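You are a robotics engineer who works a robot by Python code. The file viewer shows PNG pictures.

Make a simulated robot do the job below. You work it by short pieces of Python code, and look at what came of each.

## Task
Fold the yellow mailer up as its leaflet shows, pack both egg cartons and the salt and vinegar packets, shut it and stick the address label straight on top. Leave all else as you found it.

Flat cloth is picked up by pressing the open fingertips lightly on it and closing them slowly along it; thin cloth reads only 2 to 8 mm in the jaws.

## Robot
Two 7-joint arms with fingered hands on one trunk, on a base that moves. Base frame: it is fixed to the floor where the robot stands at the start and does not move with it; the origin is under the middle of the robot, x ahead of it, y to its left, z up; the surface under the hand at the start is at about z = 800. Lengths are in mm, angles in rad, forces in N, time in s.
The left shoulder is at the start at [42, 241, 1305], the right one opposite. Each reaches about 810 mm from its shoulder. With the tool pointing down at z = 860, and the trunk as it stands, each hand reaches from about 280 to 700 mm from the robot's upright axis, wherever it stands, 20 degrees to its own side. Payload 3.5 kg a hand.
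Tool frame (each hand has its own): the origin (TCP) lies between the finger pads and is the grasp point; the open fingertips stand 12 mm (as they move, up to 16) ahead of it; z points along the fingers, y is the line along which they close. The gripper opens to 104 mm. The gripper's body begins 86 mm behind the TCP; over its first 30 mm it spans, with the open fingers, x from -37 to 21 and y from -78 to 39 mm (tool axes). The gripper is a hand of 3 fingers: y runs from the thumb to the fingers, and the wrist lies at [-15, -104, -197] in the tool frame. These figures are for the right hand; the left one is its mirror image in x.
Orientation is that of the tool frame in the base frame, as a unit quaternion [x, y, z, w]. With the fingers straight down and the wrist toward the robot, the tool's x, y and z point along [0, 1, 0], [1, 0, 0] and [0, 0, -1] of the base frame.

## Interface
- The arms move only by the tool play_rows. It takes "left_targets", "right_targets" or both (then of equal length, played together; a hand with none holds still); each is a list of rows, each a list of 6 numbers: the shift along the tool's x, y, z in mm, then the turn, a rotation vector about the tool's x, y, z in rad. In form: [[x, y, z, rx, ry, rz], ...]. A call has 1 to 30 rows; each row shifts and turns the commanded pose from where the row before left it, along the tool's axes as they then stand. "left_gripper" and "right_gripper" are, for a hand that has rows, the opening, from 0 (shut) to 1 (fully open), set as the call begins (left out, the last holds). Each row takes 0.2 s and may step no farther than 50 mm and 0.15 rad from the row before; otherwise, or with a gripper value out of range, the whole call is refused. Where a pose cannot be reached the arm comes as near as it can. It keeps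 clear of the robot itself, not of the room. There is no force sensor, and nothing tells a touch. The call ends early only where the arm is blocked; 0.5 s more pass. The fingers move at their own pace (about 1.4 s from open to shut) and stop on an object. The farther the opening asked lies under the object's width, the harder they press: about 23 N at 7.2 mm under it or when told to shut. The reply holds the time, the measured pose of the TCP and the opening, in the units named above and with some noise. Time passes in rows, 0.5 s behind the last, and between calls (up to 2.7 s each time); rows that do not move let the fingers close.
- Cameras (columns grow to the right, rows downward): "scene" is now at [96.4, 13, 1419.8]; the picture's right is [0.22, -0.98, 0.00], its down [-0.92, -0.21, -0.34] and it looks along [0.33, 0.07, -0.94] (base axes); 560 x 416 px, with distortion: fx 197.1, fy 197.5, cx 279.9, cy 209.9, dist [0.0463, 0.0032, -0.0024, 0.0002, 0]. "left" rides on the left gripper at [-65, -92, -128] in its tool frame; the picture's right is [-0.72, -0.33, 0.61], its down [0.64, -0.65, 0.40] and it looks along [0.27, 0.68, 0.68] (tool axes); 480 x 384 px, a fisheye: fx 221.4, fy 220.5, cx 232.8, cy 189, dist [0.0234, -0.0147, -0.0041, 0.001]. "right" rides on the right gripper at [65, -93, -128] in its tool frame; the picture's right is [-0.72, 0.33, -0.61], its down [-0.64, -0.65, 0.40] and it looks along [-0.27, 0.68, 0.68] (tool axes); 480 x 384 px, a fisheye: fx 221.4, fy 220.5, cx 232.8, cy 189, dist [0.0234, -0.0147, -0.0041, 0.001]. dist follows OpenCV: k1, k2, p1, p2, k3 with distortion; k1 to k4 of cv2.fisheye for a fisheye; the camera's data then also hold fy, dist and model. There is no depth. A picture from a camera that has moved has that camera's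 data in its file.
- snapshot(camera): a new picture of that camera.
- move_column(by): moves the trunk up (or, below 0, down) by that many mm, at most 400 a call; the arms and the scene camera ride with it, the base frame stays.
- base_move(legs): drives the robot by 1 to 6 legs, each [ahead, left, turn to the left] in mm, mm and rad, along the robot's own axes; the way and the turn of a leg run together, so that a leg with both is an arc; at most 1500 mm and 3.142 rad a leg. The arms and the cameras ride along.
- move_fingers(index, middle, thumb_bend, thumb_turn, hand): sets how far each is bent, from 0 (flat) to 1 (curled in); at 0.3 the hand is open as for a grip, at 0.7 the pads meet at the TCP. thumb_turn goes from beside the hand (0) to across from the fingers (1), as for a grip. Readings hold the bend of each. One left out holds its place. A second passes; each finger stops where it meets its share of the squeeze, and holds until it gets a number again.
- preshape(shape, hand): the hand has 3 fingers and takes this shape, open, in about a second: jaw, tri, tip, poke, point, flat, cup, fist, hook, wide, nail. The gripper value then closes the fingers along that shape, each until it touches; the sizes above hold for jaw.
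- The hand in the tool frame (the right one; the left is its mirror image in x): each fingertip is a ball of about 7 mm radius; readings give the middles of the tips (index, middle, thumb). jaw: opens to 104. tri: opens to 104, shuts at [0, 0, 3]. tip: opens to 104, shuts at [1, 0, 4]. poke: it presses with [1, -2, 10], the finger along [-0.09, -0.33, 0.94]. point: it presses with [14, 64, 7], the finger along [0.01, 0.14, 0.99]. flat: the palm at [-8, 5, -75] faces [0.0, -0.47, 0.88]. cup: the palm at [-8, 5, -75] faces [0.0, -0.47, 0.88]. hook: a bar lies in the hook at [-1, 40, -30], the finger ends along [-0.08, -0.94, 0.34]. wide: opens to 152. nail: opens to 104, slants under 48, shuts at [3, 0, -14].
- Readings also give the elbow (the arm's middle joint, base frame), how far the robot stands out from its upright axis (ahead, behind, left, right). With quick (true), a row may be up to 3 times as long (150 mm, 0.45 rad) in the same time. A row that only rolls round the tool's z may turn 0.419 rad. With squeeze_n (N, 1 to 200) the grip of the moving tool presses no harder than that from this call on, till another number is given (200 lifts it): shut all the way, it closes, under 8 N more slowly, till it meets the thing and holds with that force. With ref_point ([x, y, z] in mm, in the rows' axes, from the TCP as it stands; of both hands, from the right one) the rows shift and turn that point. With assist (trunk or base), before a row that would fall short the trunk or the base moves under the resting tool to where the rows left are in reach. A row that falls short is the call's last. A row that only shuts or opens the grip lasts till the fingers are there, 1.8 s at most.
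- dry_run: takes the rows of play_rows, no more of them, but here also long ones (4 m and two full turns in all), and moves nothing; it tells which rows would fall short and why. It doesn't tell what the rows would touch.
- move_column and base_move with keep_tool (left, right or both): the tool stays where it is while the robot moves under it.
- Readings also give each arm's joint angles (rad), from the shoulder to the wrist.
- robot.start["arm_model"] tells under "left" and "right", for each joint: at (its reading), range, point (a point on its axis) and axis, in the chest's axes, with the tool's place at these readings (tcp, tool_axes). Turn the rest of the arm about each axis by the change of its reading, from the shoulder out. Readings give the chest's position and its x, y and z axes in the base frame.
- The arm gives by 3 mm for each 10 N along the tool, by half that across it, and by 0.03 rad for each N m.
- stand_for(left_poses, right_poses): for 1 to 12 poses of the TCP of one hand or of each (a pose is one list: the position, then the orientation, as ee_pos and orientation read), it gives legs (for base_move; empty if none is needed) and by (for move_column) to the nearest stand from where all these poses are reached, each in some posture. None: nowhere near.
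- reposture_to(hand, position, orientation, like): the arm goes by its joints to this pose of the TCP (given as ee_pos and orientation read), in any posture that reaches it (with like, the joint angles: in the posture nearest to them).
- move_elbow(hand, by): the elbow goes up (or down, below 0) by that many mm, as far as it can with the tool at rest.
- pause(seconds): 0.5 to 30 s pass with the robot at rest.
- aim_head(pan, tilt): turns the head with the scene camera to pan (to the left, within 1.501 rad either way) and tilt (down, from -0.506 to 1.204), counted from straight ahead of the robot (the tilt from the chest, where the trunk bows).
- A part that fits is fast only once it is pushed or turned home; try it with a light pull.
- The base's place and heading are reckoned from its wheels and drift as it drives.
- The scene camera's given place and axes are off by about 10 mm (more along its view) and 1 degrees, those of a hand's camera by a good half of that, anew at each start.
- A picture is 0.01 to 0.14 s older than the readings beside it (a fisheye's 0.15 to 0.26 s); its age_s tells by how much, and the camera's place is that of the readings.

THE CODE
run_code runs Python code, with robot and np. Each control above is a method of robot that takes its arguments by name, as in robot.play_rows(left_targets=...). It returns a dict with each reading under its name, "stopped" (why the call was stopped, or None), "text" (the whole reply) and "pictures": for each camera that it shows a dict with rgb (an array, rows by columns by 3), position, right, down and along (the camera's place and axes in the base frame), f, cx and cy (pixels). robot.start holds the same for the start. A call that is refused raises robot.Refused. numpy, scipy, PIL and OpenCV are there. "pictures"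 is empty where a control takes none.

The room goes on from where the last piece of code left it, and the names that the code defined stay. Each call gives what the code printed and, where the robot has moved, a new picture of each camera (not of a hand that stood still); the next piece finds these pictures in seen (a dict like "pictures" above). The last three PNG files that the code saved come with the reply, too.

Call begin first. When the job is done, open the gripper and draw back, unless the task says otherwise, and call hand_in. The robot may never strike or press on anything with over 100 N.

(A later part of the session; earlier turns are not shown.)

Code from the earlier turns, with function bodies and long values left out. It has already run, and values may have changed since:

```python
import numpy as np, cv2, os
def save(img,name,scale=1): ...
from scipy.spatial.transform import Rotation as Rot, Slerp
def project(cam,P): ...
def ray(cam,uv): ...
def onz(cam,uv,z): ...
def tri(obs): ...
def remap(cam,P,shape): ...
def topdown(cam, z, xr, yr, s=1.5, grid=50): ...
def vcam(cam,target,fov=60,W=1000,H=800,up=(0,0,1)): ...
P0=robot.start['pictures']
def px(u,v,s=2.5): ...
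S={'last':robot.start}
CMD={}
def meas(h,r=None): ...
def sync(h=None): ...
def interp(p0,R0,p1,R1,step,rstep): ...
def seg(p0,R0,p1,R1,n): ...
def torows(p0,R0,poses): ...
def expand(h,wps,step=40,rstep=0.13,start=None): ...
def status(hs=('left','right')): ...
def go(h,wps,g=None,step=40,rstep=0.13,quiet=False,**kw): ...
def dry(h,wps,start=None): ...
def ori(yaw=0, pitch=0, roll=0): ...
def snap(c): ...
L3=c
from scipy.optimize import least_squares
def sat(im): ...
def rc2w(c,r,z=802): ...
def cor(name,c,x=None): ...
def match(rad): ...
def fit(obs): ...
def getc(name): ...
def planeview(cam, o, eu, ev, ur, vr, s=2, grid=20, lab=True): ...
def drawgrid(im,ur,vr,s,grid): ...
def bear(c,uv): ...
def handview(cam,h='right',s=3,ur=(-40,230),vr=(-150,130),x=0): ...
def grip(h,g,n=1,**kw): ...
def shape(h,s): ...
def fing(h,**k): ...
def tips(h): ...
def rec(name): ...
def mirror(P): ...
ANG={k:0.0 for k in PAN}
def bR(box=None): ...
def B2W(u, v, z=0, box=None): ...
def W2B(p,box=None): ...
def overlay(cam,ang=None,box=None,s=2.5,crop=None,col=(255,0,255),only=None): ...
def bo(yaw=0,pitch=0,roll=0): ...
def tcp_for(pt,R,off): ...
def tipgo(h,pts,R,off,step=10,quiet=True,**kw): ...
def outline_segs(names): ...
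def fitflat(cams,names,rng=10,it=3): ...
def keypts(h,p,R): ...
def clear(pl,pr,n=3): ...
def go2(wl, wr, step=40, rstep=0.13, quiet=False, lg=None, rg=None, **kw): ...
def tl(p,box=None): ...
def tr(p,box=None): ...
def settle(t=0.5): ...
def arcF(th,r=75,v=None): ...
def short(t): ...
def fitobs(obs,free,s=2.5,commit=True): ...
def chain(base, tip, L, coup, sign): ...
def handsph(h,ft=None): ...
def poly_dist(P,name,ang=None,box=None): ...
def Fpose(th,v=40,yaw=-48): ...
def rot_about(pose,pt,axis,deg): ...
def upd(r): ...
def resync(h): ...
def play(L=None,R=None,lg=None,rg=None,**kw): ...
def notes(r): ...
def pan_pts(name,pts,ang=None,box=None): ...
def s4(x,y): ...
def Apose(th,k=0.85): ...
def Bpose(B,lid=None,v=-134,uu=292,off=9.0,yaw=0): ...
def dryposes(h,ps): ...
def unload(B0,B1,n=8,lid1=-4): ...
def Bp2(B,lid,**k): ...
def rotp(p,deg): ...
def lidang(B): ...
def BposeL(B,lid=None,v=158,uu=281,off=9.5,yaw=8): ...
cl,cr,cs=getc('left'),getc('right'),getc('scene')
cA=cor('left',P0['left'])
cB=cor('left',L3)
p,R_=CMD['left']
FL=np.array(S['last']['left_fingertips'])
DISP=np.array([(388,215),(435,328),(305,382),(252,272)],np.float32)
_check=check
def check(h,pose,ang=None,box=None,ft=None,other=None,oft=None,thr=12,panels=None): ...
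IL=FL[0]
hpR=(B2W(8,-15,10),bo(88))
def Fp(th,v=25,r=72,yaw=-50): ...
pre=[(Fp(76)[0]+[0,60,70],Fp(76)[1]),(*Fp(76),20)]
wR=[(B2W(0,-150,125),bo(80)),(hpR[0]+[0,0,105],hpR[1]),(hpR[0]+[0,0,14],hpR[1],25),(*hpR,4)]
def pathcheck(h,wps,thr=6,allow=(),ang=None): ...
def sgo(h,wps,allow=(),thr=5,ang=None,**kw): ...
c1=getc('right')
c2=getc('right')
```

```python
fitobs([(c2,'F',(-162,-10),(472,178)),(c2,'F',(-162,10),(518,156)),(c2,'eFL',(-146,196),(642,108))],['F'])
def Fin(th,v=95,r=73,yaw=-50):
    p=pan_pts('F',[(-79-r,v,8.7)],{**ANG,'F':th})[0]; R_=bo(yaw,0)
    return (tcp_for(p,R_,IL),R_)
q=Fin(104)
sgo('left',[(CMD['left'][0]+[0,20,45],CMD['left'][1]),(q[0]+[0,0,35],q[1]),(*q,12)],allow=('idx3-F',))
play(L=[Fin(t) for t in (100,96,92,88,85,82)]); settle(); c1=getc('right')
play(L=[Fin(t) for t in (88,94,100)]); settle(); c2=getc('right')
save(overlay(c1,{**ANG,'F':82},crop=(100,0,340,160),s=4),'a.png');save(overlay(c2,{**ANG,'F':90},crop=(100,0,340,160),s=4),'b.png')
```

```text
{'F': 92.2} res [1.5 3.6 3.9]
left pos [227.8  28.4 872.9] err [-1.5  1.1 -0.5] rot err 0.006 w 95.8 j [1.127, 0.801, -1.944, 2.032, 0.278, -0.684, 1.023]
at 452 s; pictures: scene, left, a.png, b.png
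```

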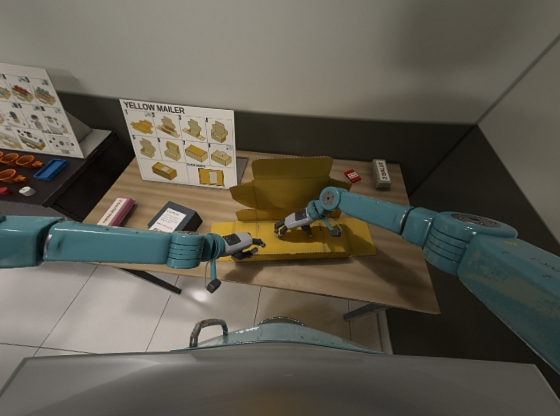

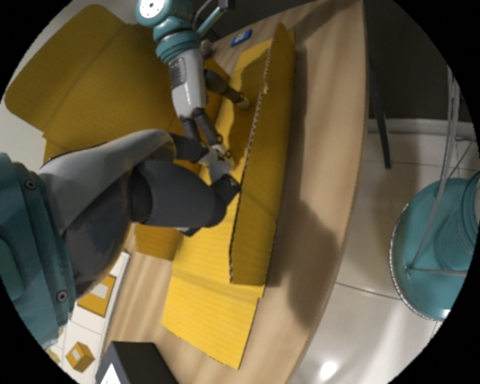

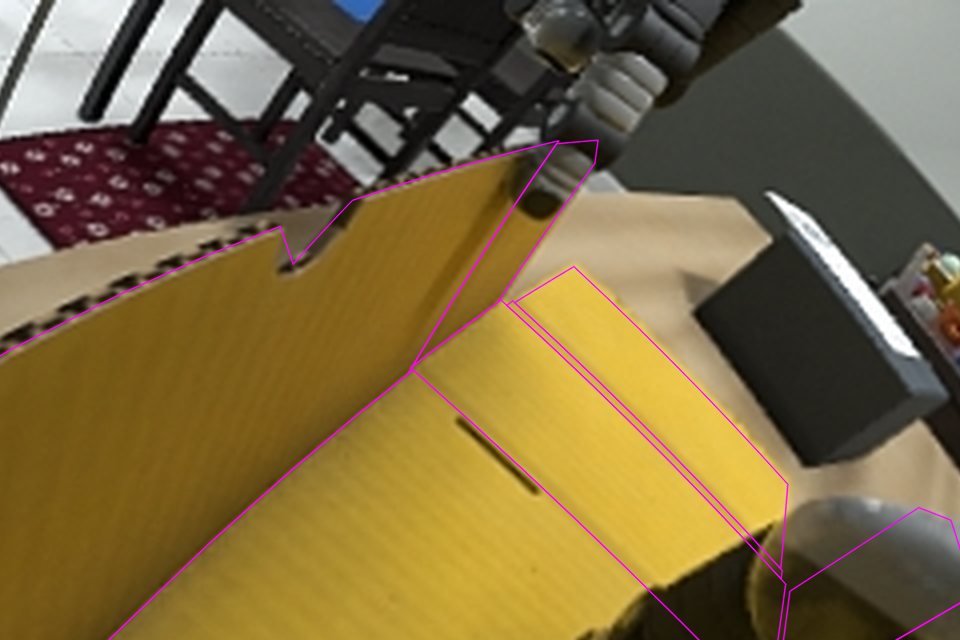

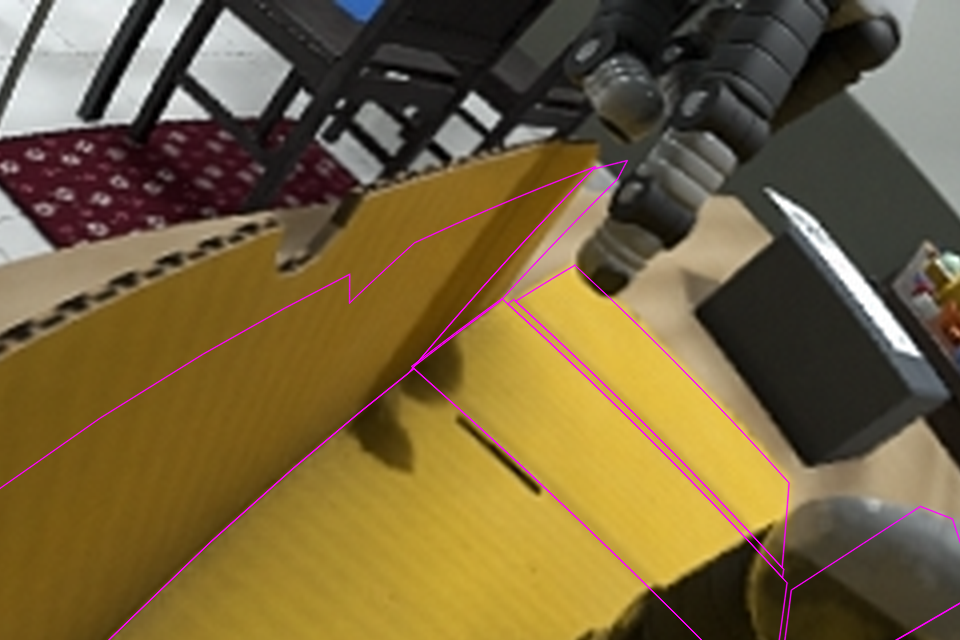

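```python
ANG['F']=82
q=Fp(72,v=60,r=70)
sgo('left',[(CMD['left'][0]+[0,0,35],CMD['left'][1],15),(q[0]+[0,0,45],q[1]),(*q,15)],allow=('idx3-F','idx2-F'))
play(L=[Fp(t,v=60,r=70) for t in (76,80,83,86,88.5)]); settle(); c1=getc('right')
play(L=[Fp(t,v=60,r=70) for t in (84,78,72)]); settle(); c2=getc('right')
save(np.hstack([overlay(c,{**ANG,'F':88},crop=(100,0,340,160),s=4) for c in (c1,c2)]),'a.png')
```

```text
left pos [178.3 -13.5 841.9] err [-0.4  0.8  1.5] rot err 0.009 w 0.0 j [0.396, 0.84, -1.534, 1.909, -1.059, -0.478, 1.716]
at 458 s; pictures: scene, left, a.png
```

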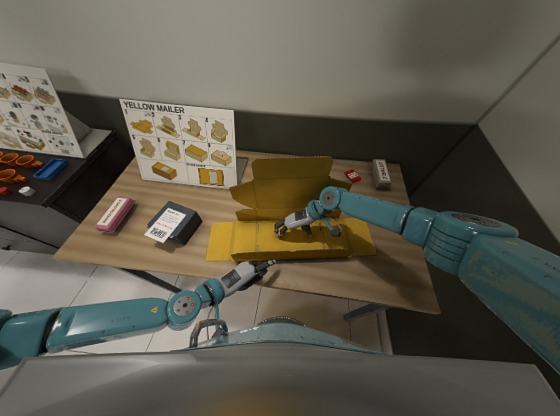

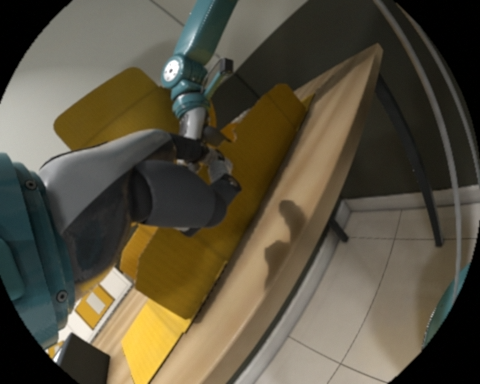

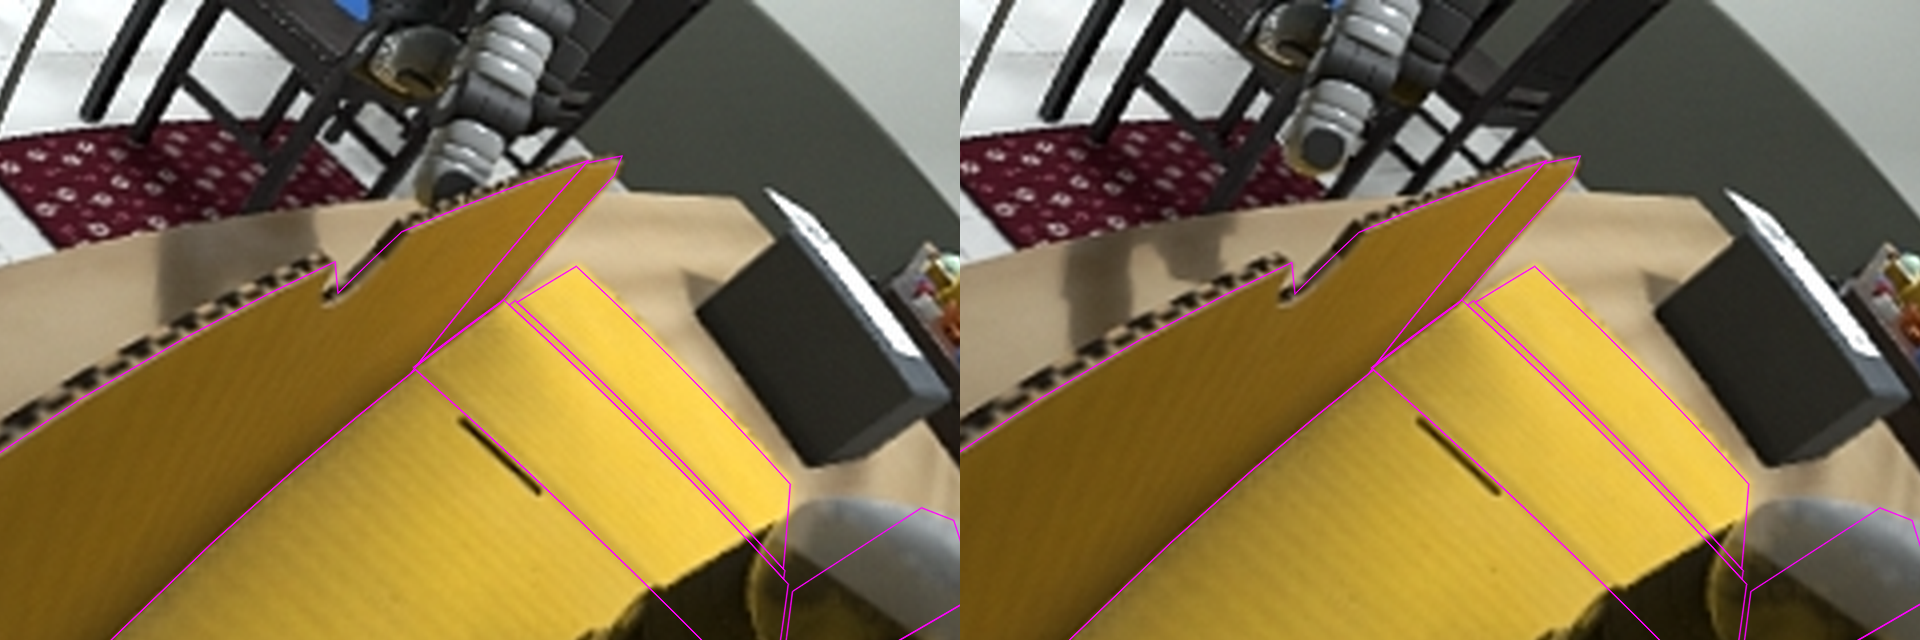

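```python
ANG['F']=88
def earp(name,phi,h,r=62,zz=40,off=-8.7,yaw=None,pitch=10,tip=None):
    sg=1 if name[-1]=='L' else -1; fb=-1 if name[1]=='F' else 1
    ang={**ANG,name:phi}
    p=pan_pts(name,[(fb*(79+zz),sg*(120+r),off)],ang)[0]
    if yaw is None: yaw=np.interp(phi,[0,135],[70,95]) if fb<0 else np.interp(phi,[0,135],[92,80])
    R_=bo(-sg*yaw,pitch)
    return (tcp_for(p,R_,IL if tip is None else tip),R_),ang
hpR=(B2W(0,-35,10),bo(88))
for nm in ('eFL','eBL'):
    for ph in (-10,0,30,60,90,115,135):
        q,ang=earp(nm,ph,'left'); print(nm,ph,check('left',q,ang,other=hpR,thr=10),check('right',hpR,ang,panels=[nm]))
    print(dryposes('left',[earp(nm,ph,'left')[0] for ph in range(-10,136,10)]))
```

```text
eFL -10 {'idx2-eFL': -2.1, 'idx3-eFL': -0.8, 'idx1-eFL': 4.1} {'mid3-table': -1.4}
eFL 0 {'idx2-eFL': -2.0, 'idx3-eFL': -1.5, 'idx1-eFL': 4.5} {'mid3-table': -1.4}
eFL 30 {'idx2-eFL': -3.5, 'idx3-eFL': -3.0, 'idx1-eFL': 5.7} {'mid3-table': -1.4}
eFL 60 {'idx2-eFL': -4.5, 'idx3-eFL': -4.0, 'idx1-eFL': 6.6} {'mid3-table': -1.4}
eFL 90 {'idx2-eFL': -4.7, 'idx3-eFL': -4.2, 'idx1-eFL': 7.0} {'mid3-table': -1.4}
eFL 115 {'idx2-eFL': -4.4, 'idx3-eFL': -3.9, 'idx1-eFL': 6.8} {'mid3-table': -1.4}
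eFL 135 {'idx2-eFL': -3.8, 'idx3-eFL': -3.3, 'idx1-eFL': 6.3, 'hands idx3/idx1': 44.8} {'mid3-table': -1.4}
ok
eBL -10 {'idx2-eBL': -1.5, 'idx3-eBL': -1.0, 'idx1-eBL': 4.6, 'th3-eBL': 9.7} {'mid3-table': -1.4}
eBL 0 {'idx2-eBL': -1.7, 'idx3-eBL': -1.5, 'idx1-eBL': 5.1} {'mid3-table': -1.4}
eBL 30 {'idx2-eBL': -3.4, 'idx3-eBL': -2.9, 'idx1-eBL': 6.2} {'mid3-table': -1.4}
eBL 60 {'idx2-eBL': -4.5, 'idx3-eBL': -4.0, 'idx1-eBL': 6.7} {'mid3-table': -1.4}
eBL 90 {'idx2-eBL': -4.8, 'idx3-eBL': -4.3, 'idx1-eBL': 6.6} {'mid3-table': -1.4}
eBL 115 {'idx2-eBL': -4.3, 'idx3-eBL': -3.8, 'idx1-eBL': 5.8} {'mid3-table': -1.4}
eBL 135 {'idx2-eBL': -3.5, 'idx3-eBL': -3.0, 'idx1-eBL': 4.9, 'hands idx3/mid2': 40.0} {'mid3-table': -1.4}
left hand would fall short: row 1, 2, 3 (row 1: the arm is stretched; short by 23.0 mm and 0.07 rad; another posture of the arm reaches the last pose; with assist the rob
at 458 s; pictures: scene
```

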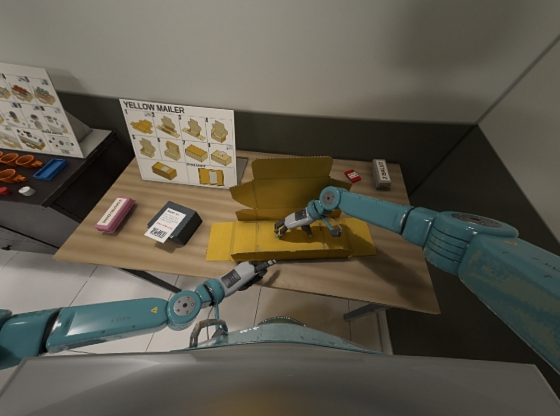

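```python
p,R_=CMD['right']
go('right',[(p+[0,0,10],R_,5),(hpR[0]+[0,0,11],hpR[1],10),(*hpR,4)],quiet=True)
E=lambda ph,**k: earp('eFL',ph,'left',pitch=np.interp(ph,[0,60],[16,22]),off=-9.5,**k)[0]
q=E(-14)
sgo('left',[(CMD['left'][0]+[-8,60,10],CMD['left'][1]),(q[0]+[-5,0,25],q[1]),(*q,15)],allow=('idx3-eFL','idx2-eFL'))
play(L=[E(ph) for ph in range(-8,67,6)]); settle(); c1=getc('left')
play(L=[E(ph) for ph in list(range(70,131,6))+[133]]); status(); settle(); c2=getc('right')
play(L=[E(ph) for ph in range(125,64,-10)]); settle(); c3=getc('right'); c4=getc('left')
save(np.hstack([overlay(c2,{**ANG,'eFL':130},crop=(130,20,340,200),s=4),overlay(c3,{**ANG,'eFL':92},crop=(130,20,340,200),s=4)]),'a.png')
save(overlay(c4,{**ANG,'eFL':92}),'b.png')
```

```text
left pos [191.9 114.7 829.8] err [-2.   0.9  2.4] rot err 0.005 w 0.0 j [1.127, 1.007, -2.231, 1.754, -2.154, -0.274, 3.032]
NOTE: None ['left hand out of reach, approached as far as the arm can: row 5 (row 5: joint 3, 7 at its end (1 is at the shoulder); short by 10.0 mm and 0.035 rad)']
Traceback (most recent call last):
  File "code91", line 7, in <module>
    play(L=[E(ph) for ph in range(-8,67,6)]); settle(); c1=getc('left')
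    ~~~~^^^^^^^^^^^^^^^^^^^^^^^^^^^^^^^^^^^^
  File "code53", line 24, in play
    raise RuntimeError('move fell short')
RuntimeError: move fell short
at 464 s; pictures: scene, right, left
```

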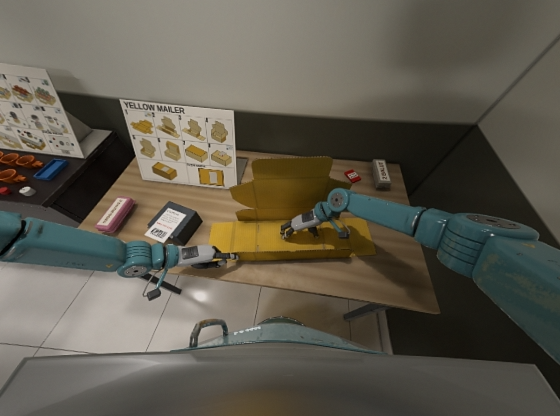

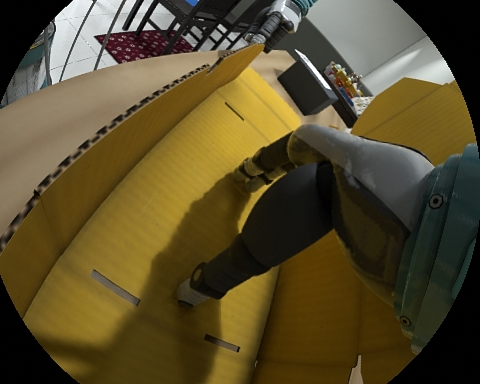

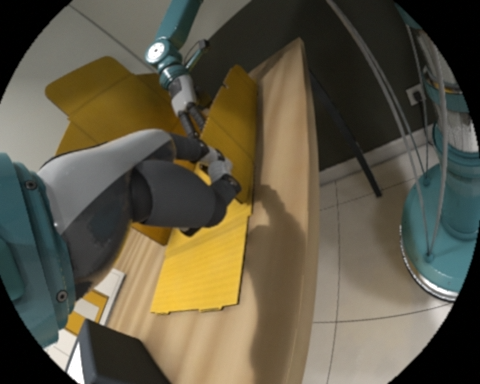

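```python
status()
p,R_=CMD['left']
w=[(p+[-22,0,0],R_,8),(p+[-25,0,100],R_,25)]
print(dryposes('left',w))
AM=robot.start['arm_model']
def chestT():
    r=S['last']; return np.array(r['chest position'],float),np.array(r['chest axes'],float).T
def fk(h,q,chest=None):
    m=AM[h]; cp,cR=chest or chestT()
    Rm=np.eye(3); t=np.zeros(3); pts=[]
    for a,pt,q0,qi in zip(m['axis'],m['point'],m['at'],q):
        a=np.array(a)/np.linalg.norm(a);pt=np.array(pt)
        pts.append(cp+cR@(Rm@pt+t))
        Ri=Rot.from_rotvec(a*(qi-q0)).as_matrix()
        t=t+Rm@(pt-Ri@pt); Rm=Rm@Ri
    p=cp+cR@(Rm@np.array(m['tcp'])+t); A=cR@Rm@np.array(m['tool_axes']).T
    return p,Rot.from_matrix(A),pts
for h in ('left','right'):
    p_,R2,pts=fk(h,S['last'][h+'_joint angles']); print(p_-meas(h)[0],(R2.inv()*meas(h)[1]).magnitude(),pts[3],S['last'][h+'_elbow'])
def ik(h,pose,q0,wq=None,chest=None):
    lo,hi=np.array(AM[h]['range']).T; q0=np.clip(np.array(q0,float),lo+.02,hi-.02); wq=np.array([.3,.3,3,.1,.1,.1,.1]) if wq is None else wq
    def f(q):
        p,R2,_=fk(h,q,chest); return np.r_[(p-pose[0]),200*(R2.inv()*pose[1]).as_rotvec(),wq*(q-q0)]
    s=least_squares(f,q0,bounds=(lo+.01,hi-.01)); return s.x,np.linalg.norm(s.fun[:6])
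np.set_printoptions(precision=2)
for j3 in (-0.3,-0.7,-1.1,-1.5):
    for sol in ([0.5,0.7,j3,1.7,1.5,-0.6,-0.5],[0.5,0.7,j3,1.7,-1.5,0.6,2]):
        print(j3,*[ik('left',x,sol) for x in (E(0),E(130))])
```

```text
left pos [217.8 119.9 828.5] err [0. 0. 0.] rot err 0.000 w 0.0 j [1.346, 0.838, -2.555, 1.653, -1.979, -0.48, 3.018]
right pos [ 321.6 -152.5  814.1] err [ 2.2 -0.4  4.1] rot err 0.016 w 104.2 j [0.935, 0.4, -1.501, 1.094, 1.77, -0.747, -1.232]
ok
[ 0.2 -0.  -0. ] 0.0019761662589765903 [ 123.   370.  1244.3] [123.9, 369.1, 1243.5]
[-0.1 -0.7 -0.6] 0.001977958933956177 [ 147.2 -415.5 1143.6] [148.6, -417.3, 1145.4]
-0.3 (array([-0.13,  0.67, -0.3 ,  1.7 ,  1.5 , -0.85, -1.32]), np.float64(0.00027086172302367387)) (array([ 0.42,  0.24, -0.3 ,  1.02,  1.39, -1.36, -1.73]), np.float64(0.0002536338979885354))
-0.3 (array([-0.13,  0.67, -0.3 ,  1.69, -1.64,  0.85,  1.82]), np.float64(0.00025621943329768654)) (array([ 0.42,  0.24, -0.3 ,  1.01, -1.75,  1.36,  1.41]), np.float64(0.00021381974207159316))
-0.7 (array([ 0.06,  0.91, -0.7 ,  1.7 ,  1.77, -0.55, -1.35]), np.float64(0.0003045711091326366)) (array([ 0.52,  0.41, -0.7 ,  1.02,  1.75, -1.15, -1.73]), np.float64(0.0003407968876461044))
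-0.7 (array([ 0.06,  0.91, -0.7 ,  1.69, -1.37,  0.55,  1.79]), np.float64(0.00023436338057153546)) (array([ 0.52,  0.41, -0.7 ,  1.01, -1.39,  1.15,  1.41]), np.float64(0.00028709036878915665))
-1.1 (array([ 0.32,  1.03, -1.1 ,  1.7 ,  2.08, -0.36, -1.51]), np.float64(0.0004411902069847781)) (array([ 0.67,  0.51, -1.1 ,  1.01,  2.11, -0.98, -1.8 ]), np.float64(0.0003751585665579746))
-1.1 (array([ 0.32,  1.03, -1.1 ,  1.69, -1.06,  0.36,  1.63]), np.float64(0.00026683553846731375)) (array([ 0.67,  0.51, -1.1 ,  1.01, -1.03,  0.98,  1.34]), np.float64(0.00031610449779243536))
-1.5 (array([ 0.61,  1.07, -1.49,  1.69,  2.57, -0.24, -1.89]), np.float64(0.0007999916643682356)) (array([ 0.85,  0.56, -1.5 ,  1.01,  2.5 , -0.85, -1.95]), np.float64(0.00035427840855527796))
-1.5 (array([ 0.61,  1.07, -1.5 ,  1.69, -0.57,  0.24,  1.25]), np.float64(0.000543535073563787)) (array([ 0.85,  0.56, -1.5 ,  1.01, -0.64,  0.85,  1.19]), np.float64(0.0002972720092175766))
at 464 s; pictures: scene
```

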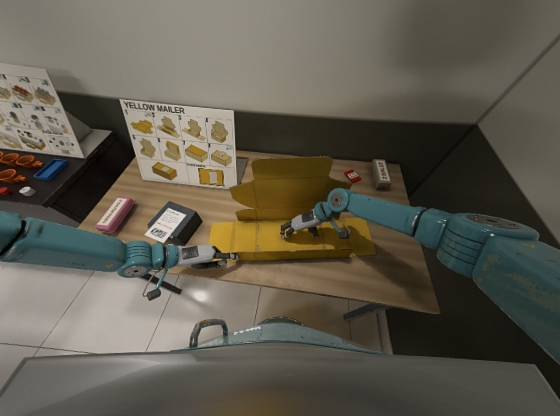

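```python
go('left',w)
tp=(B2W(-100,300,200),bo(-70,15))
print(dryposes('left',[tp])); go('left',[tp])
def repost(h,pose,like):
    q,e=ik(h,pose,like); print('ik',q,e)
    r=upd(robot.reposture_to(hand=h,position=[float(x) for x in pose[0]],orientation=[float(x) for x in pose[1].as_quat()],like=[float(x) for x in q]))
    CMD[h]=(np.array(pose[0],float),pose[1]); status([h])
repost('left',tp,[0.0,0.8,-0.5,1.9,1.5,-0.7,-1.2])
```

```text
left pos [192.9 116.9 926.7] err [ 0.1 -3.  -1.8] rot err 0.012 w 95.9 j [1.628, 1.14, -2.569, 2.072, -2.051, -0.194, 3.004]
left hand would fall short: row 1 (row 1: joint 3, 7 at its end (1 is at the shoulder); short by 95.0 mm and 0.035 rad; another posture of the arm reaches the last pose; 
NOTE: None ['left hand out of reach, approached as far as the arm can: row 1 (row 1: joint 3, 7 at its end (1 is at the shoulder); short by 33.0 mm and 0.017 rad)']
Traceback (most recent call last):
  File "code93", line 4, in <module>
    print(dryposes('left',[tp])); go('left',[tp])
                                  ~~^^^^^^^^^^^^^
  File "code3", line 60, in go
    ok=play(L=ps,lg=g,**kw) if h=='left' else play(R=ps,rg=g,**kw)
       ~~~~^^^^^^^^^^^^^^^^
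  File "code53", line 24, in play
    raise RuntimeError('move fell short')
RuntimeError: move fell short
at 466 s; pictures: scene, left
```

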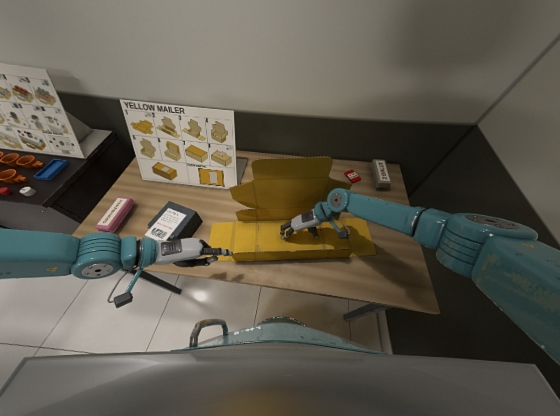

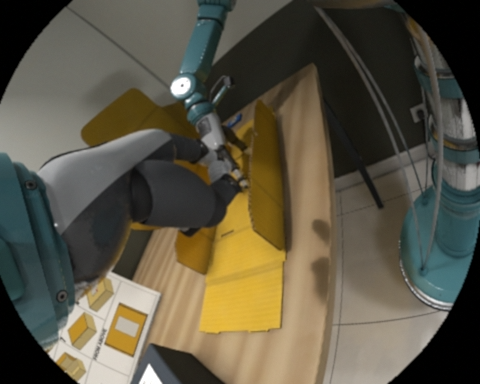

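```python
def repost(h,pose,like,run=True,thr=25):
    q,e=ik(h,pose,like); q0=np.array(S['last'][h+'_joint angles']); o='left' if h=='right' else 'right'
    worst={}; zs=[]
    for t in np.linspace(0,1,21):
        p,R2,pts=fk(h,q0+(q-q0)*t); zs.append(p)
        for k,v in check(h,(p,R2),other=CMD[o],thr=thr).items(): worst[k]=min(v,worst.get(k,99))
    zs=np.array(zs); print('ik',q,'%.3f'%e,'tcp range',zs.min(0),zs.max(0),worst)
    if not run or worst: return False
    r=upd(robot.reposture_to(hand=h,position=[float(x) for x in pose[0]],orientation=[float(x) for x in pose[1].as_quat()],like=[float(x) for x in q]))
    CMD[h]=(np.array(pose[0],float),pose[1]); status([h]); return True
tp=(B2W(-90,250,200),bo(-70,12))
repost('left',tp,[0.0,0.8,-0.5,1.9,1.5,-0.7,-1.2])
```

```text
ik [ 0.13  1.24 -0.5   2.2   1.55 -0.7  -0.67] 0.000 tcp range [194.13  76.81 927.99] [ 313.29  145.13 1000.  ] {}
left pos [215.8 128.4 998.9] err [-0.08  0.09 -1.1 ] rot err 0.004 w 95.9 j [0.138, 1.244, -0.501, 2.203, 1.557, -0.703, -0.67]
at 471 s; pictures: scene, left
```

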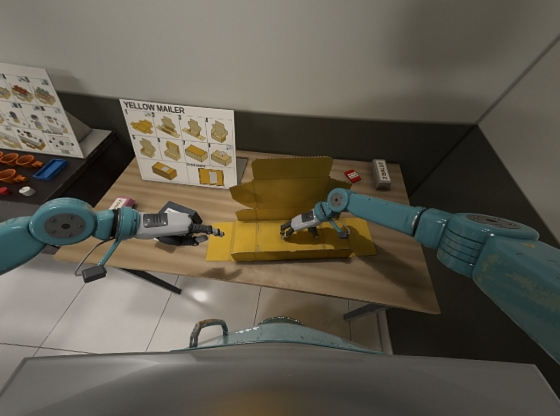

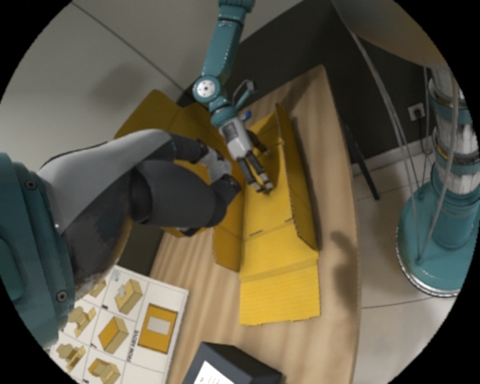

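```python
np.set_printoptions(precision=1)
q=E(-14); pre=[(q[0]+[-5,0,70],q[1]),(*q,15)]
sw=[E(ph) for ph in list(range(-8,131,6))+[133]]
d=dryposes('left',pre+sw); print(d); assert d=='ok'
sgo('left',pre,allow=('idx3-eFL','idx2-eFL'))
play(L=sw); status(); settle(); c2=getc('right')
play(L=[E(ph) for ph in range(125,64,-10)]); settle(); c3=getc('right'); c4=getc('left')
save(np.hstack([overlay(c2,{**ANG,'eFL':130},crop=(130,20,340,200),s=4),overlay(c3,{**ANG,'eFL':92},crop=(130,20,340,200),s=4)]),'a.png')
save(overlay(c4,{**ANG,'eFL':92}),'b.png')
```

```text
ok
left pos [193.1 113.1 827.8] err [-0.8 -0.7  0.4] rot err 0.003 w 95.9 j [-0.03, 0.888, -0.623, 1.744, 1.691, -0.562, -1.318]
left pos [299.   22.2 824. ] err [-0.4  0.3 -0. ] rot err 0.008 w 95.9 j [0.532, 0.412, -0.731, 1.011, 1.778, -1.147, -1.738]
right pos [ 320.6 -152.8  814.1] err [ 1.2 -0.7  4.1] rot err 0.014 w 104.1 j [0.937, 0.398, -1.503, 1.096, 1.768, -0.747, -1.227]
at 481 s; pictures: scene, left, a.png, b.png
```

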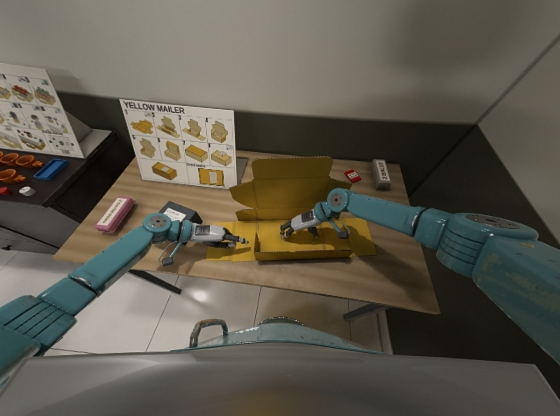

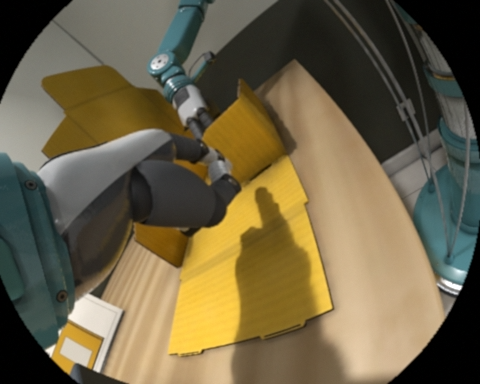

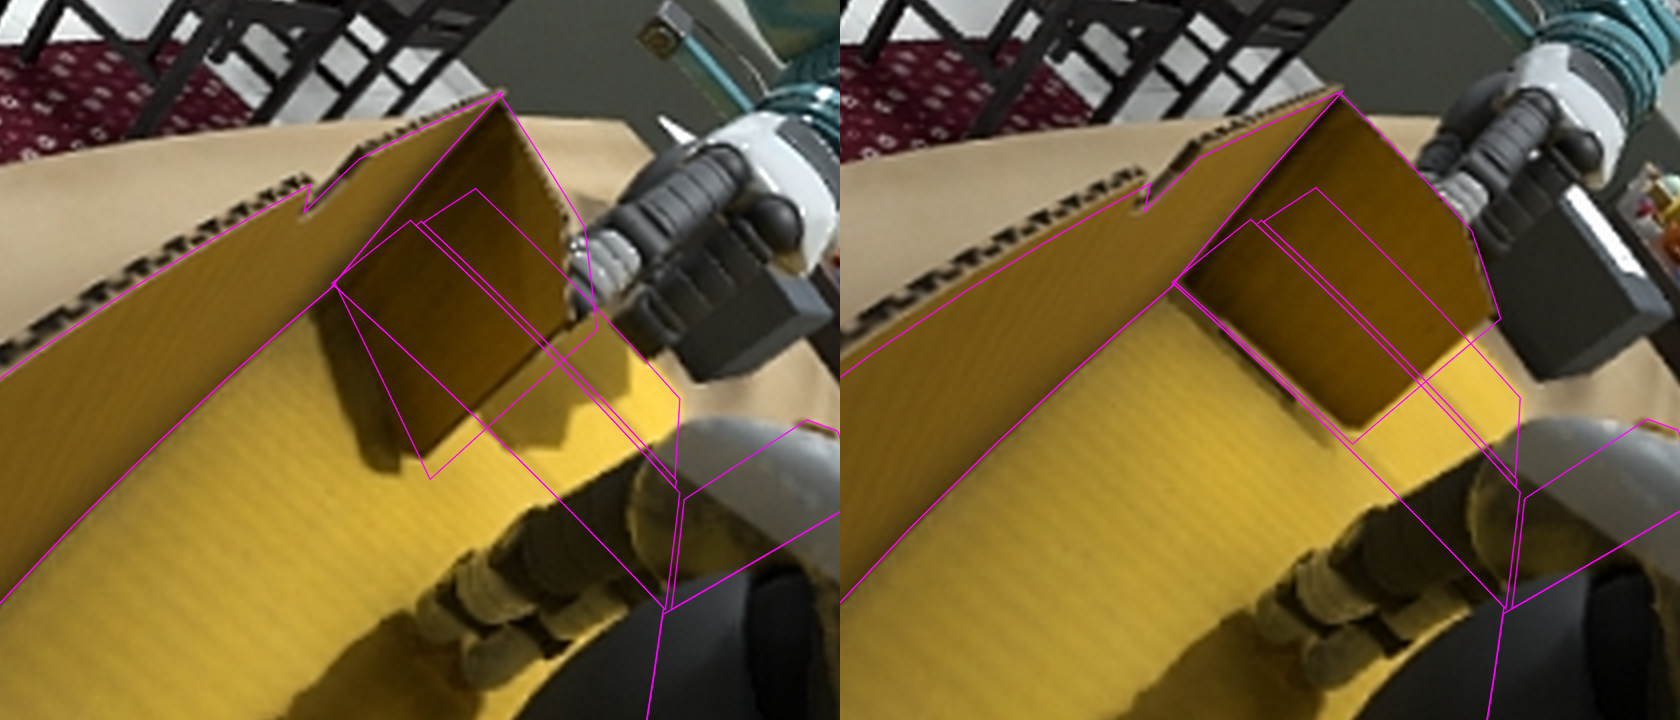

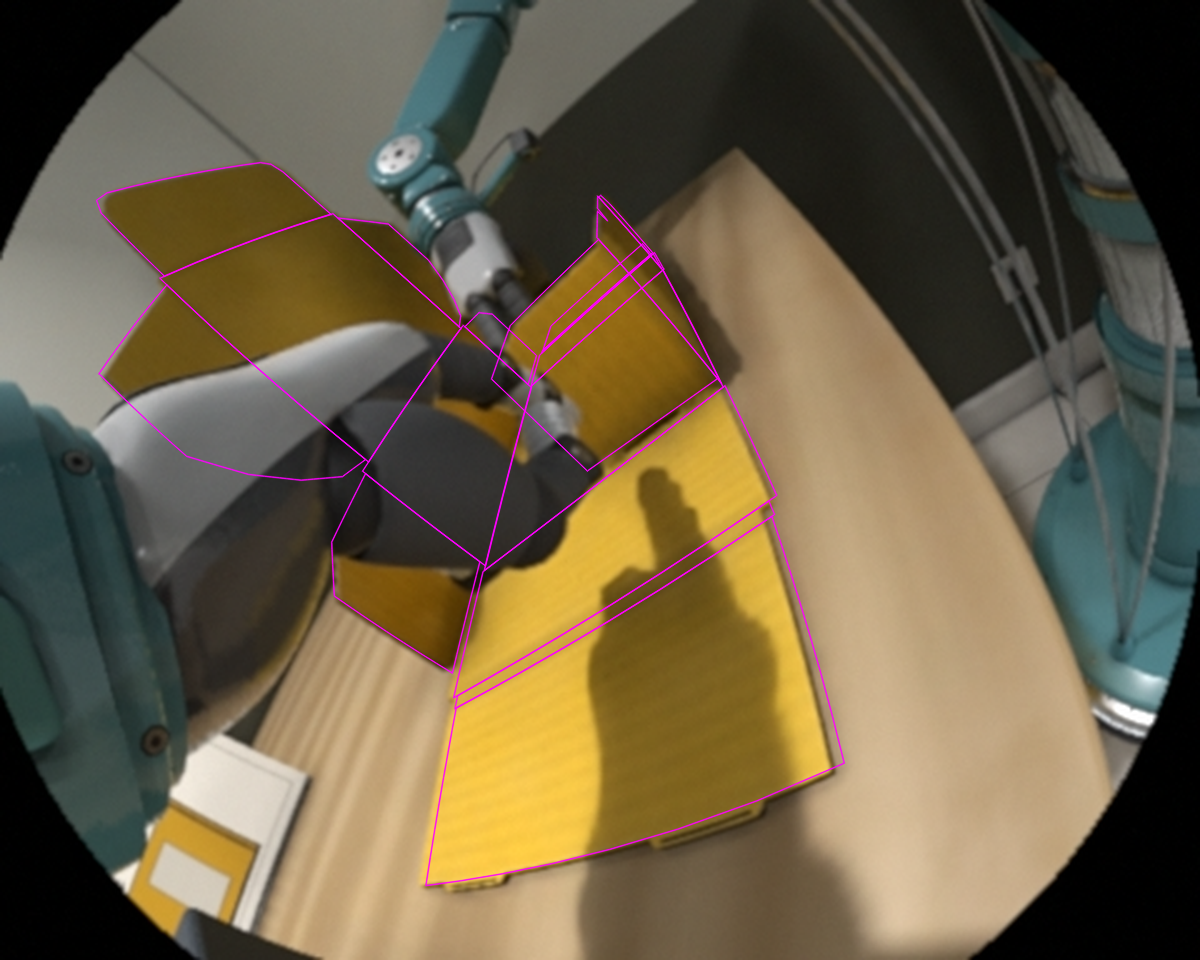

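```python
ANG['eFL']=92; ANG['F']=86.5
E=lambda ph,**k: earp('eBL',ph,'left',pitch=np.interp(ph,[0,70],[13,21]),off=-9.5,**k)[0]
q=E(-14)
p,R_=CMD['left']
sgo('left',[(p+[0,70,15],R_)])
r=upd(robot.move_column(by=-55,keep_tool='both')); status()
pre=[(q[0]+[0,45,15],q[1]),(*q,15)]
sw=[E(ph) for ph in list(range(-8,131,6))+[132]]
d=dryposes('left',pre+sw); print(d)
for ph in (0,30,60,90,132): print(check('left',E(ph),{**ANG,'eBL':ph},other=CMD['right'],thr=8))
assert d=='ok'
sgo('left',pre,allow=('idx3-eBL','idx2-eBL'))
play(L=sw); status(); settle(); c2=getc('scene')
play(L=[E(ph) for ph in range(125,64,-10)])
p,R_=CMD['left']; ANG['eBL']=92
sgo('left',[(p+[-20,30,10],R_,15),(B2W(-10,215,150),bo(-75,0))])
settle(); c4=getc('left'); cs=getc('scene')
save(overlay(c4,s=4,crop=(150,30,400,300)),'b.png'); save(np.hstack([overlay(c,s=6,crop=(190,170,350,290)) for c in (c2,cs)]),'c.png')
```

```text
left pos [284.4 162.9 840. ] err [ 0.5 -0.8  1. ] rot err 0.006 w 96.3 j [0.335, 0.707, -0.538, 1.166, 1.937, -1.14, -1.756]
left pos [284.3 162.8 840.4] err [ 0.4 -0.9  1.4] rot err 0.003 w 96.3 j [0.298, 0.853, -0.518, 1.442, 1.976, -1.073, -1.588]
right pos [ 320.8 -152.7  814.2] err [ 1.4 -0.6  4.2] rot err 0.014 w 104.1 j [1.059, 0.517, -1.545, 1.367, 1.679, -0.75, -0.991]
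left hand would fall short: row 1 (row 1: the arm is stretched; short by 3.0 mm and 0.0 rad; another posture of the arm reaches the last pose; with assist the robot looks
{'idx2-eBL': -1.3, 'idx3-eBL': -1.2, 'idx1-eBL': 6.1}
{'idx3-eBL': -1.8, 'idx2-eBL': -1.7}
{'idx3-eBL': -1.6, 'idx2-eBL': -0.7}
{'idx3-eBL': -0.9, 'idx2-eBL': 0.2}
{'idx3-eBL': 0.6, 'idx2-eBL': 1.0, 'hands idx3/mid2': 43.4}
Traceback (most recent call last):
  File "code96", line 12, in <module>
    assert d=='ok'
           ^^^^^^^
AssertionError
at 484 s; pictures: scene, left
```

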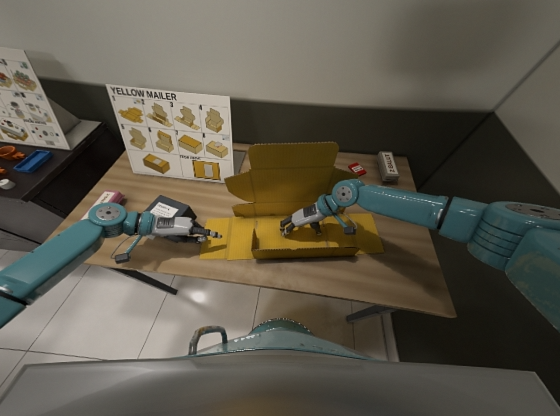

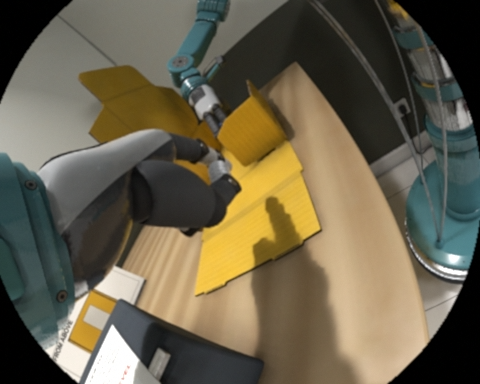

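```python
E=lambda ph,**k: earp('eBL',ph,'left',pitch=np.interp(ph,[0,70],[12,21]),off=-9.5,yaw=np.interp(ph,[-10,40,132],[82,90,80]),**k)[0]
q=E(-9)
pre=[(q[0]+[-40,45,12],q[1]),(q[0]+[0,35,8],q[1],20),(*q,12)]
sw=[E(ph) for ph in list(range(-4,131,6))+[132]]
d=dryposes('left',pre+sw); print(d)
for ph in (0,30): print(check('left',E(ph),{**ANG,'eBL':ph},other=CMD['right'],thr=8))
assert d=='ok'
ANG['eBL']=0
sgo('left',pre,allow=('idx3-eBL','idx2-eBL'))
play(L=sw); status(); settle(); c2=getc('scene')
play(L=[E(ph) for ph in range(125,64,-10)])
p,R_=CMD['left']; ANG['eBL']=92
sgo('left',[(p+[-20,30,10],R_,15),(B2W(-10,215,150),bo(-75,0))],allow=('idx3-eBL','idx2-eBL'))
settle(); c4=getc('left'); cs=getc('scene')
save(overlay(c4,s=4,crop=(150,30,400,300)),'b.png'); save(np.hstack([overlay(c,s=6,crop=(190,170,350,290)) for c in (c2,cs)]),'c.png')
```

```text
ok
{'idx2-eBL': -1.1, 'idx3-eBL': -0.8, 'idx1-eBL': 5.4}
{'idx3-eBL': -1.8, 'idx2-eBL': -1.8}
left check: {'th1-DISP': 14.9} ok
left pos [409.1 126.9 833.1] err [ 0.5 -0.2  0.8] rot err 0.007 w 96.3 j [0.796, 0.511, -0.702, 0.904, 1.679, -1.196, -1.511]
left pos [340.7  29.5 823.4] err [0.8 2.  0.2] rot err 0.010 w 96.3 j [0.511, 0.546, -0.698, 1.354, 1.677, -0.934, -1.325]
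right pos [ 320.5 -150.8  814.5] err [1.1 1.3 4.5] rot err 0.016 w 104.1 j [1.066, 0.524, -1.546, 1.382, 1.677, -0.756, -0.981]
left pos [297.8  95.6 947.7] err [ 0.3 -1.6 -2.3] rot err 0.006 w 95.8 j [0.675, 0.888, -0.752, 1.97, 1.342, -1.173, -0.501]
at 496 s; pictures: scene, left, b.png, c.png
```

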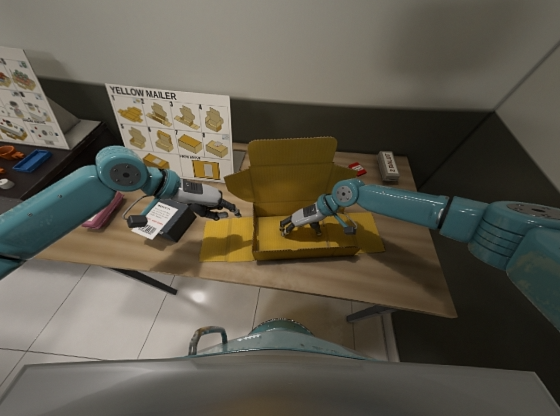

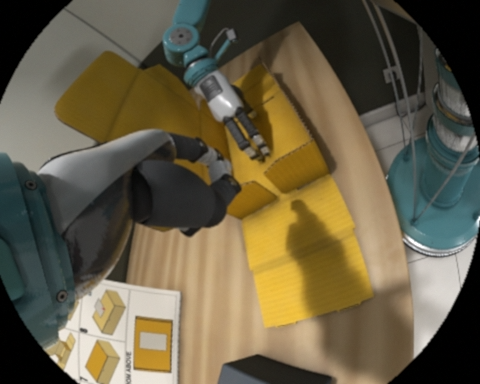

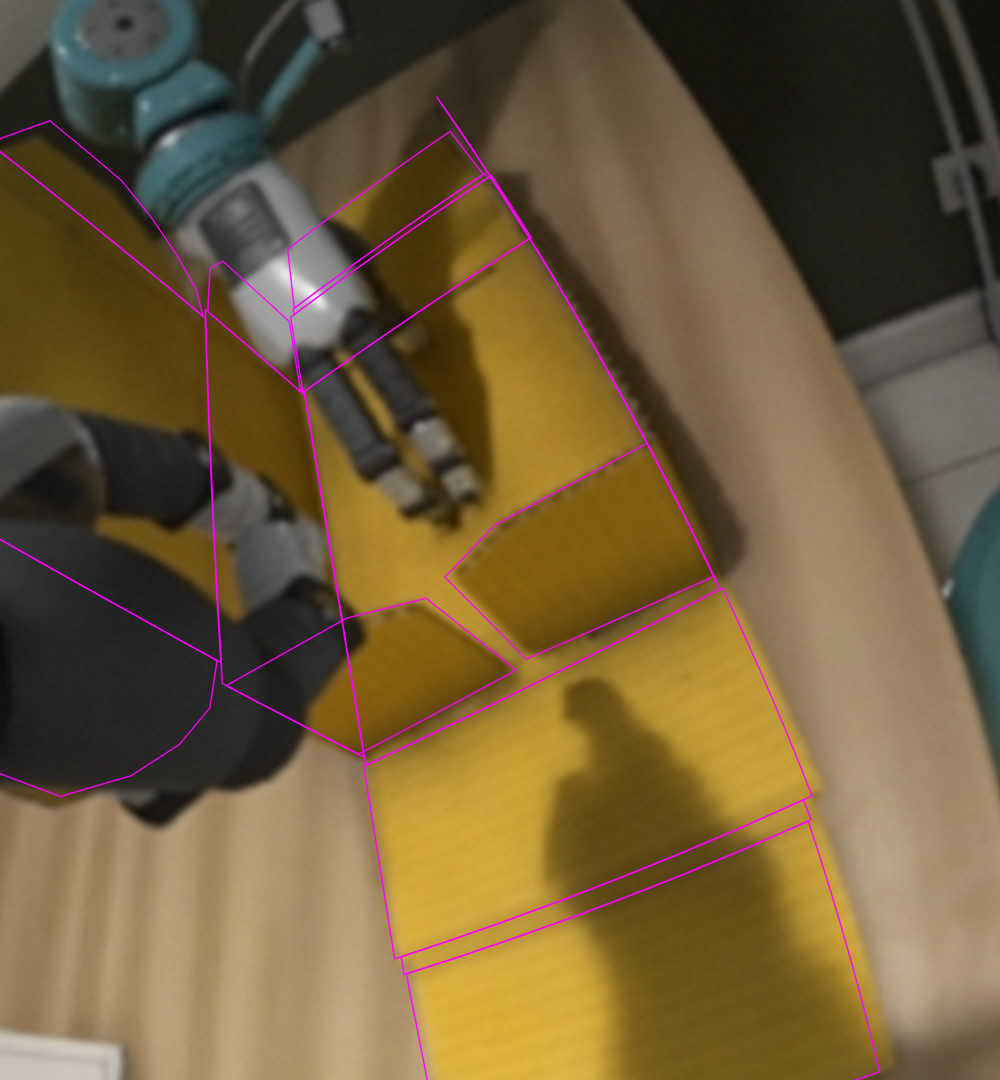

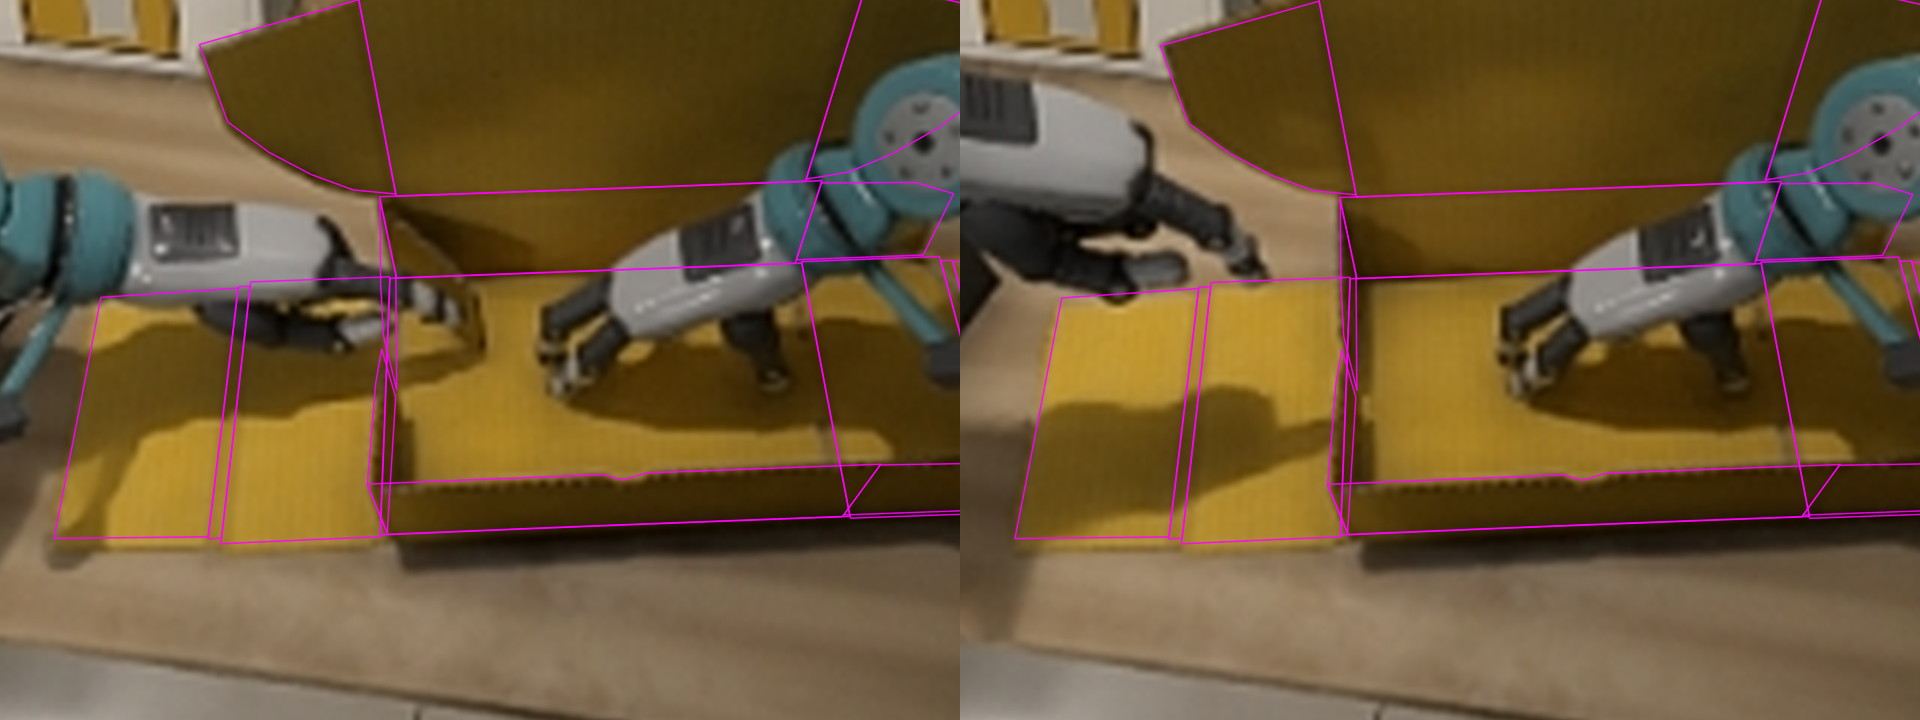

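```python
ANG['eBL']=91
p,R_=CMD['right']
sgo('right',[(p+[0,0,12],R_,6),(p+[-5,0,120],R_,25),(B2W(-20,-230,150),bo(75,0))],allow=('-base','-table'),quiet=True)
shape('left','jaw'); shape('right','point'); settle(1.5)
IR=np.array(S['last']['right_fingertips'][0]); print(IR)
cl,cr,cs=getc('left'),getc('right'),getc('scene')
fitflat([cl,cr,cs],['IL','IR'])
save(overlay(cr),'b.png')
status()
```

```text
[13.9 63.4 -1. ]
fit n 100 rms 0.77 bias 0.40 [ 316.5 -116.6  801.4] yaw 3.54
left pos [298.2  95.7 948. ] err [ 0.7 -1.5 -2. ] rot err 0.004 w 103.9 j [0.675, 0.888, -0.752, 1.969, 1.342, -1.173, -0.503]
right pos [ 308.9 -351.6  952.2] err [ 0.2 -3.8  2.2] rot err 0.002 w 96.0 j [1.197, 1.173, -1.396, 1.791, 1.869, -0.932, -0.955]
at 504 s; pictures: scene, right, left, b.png
```

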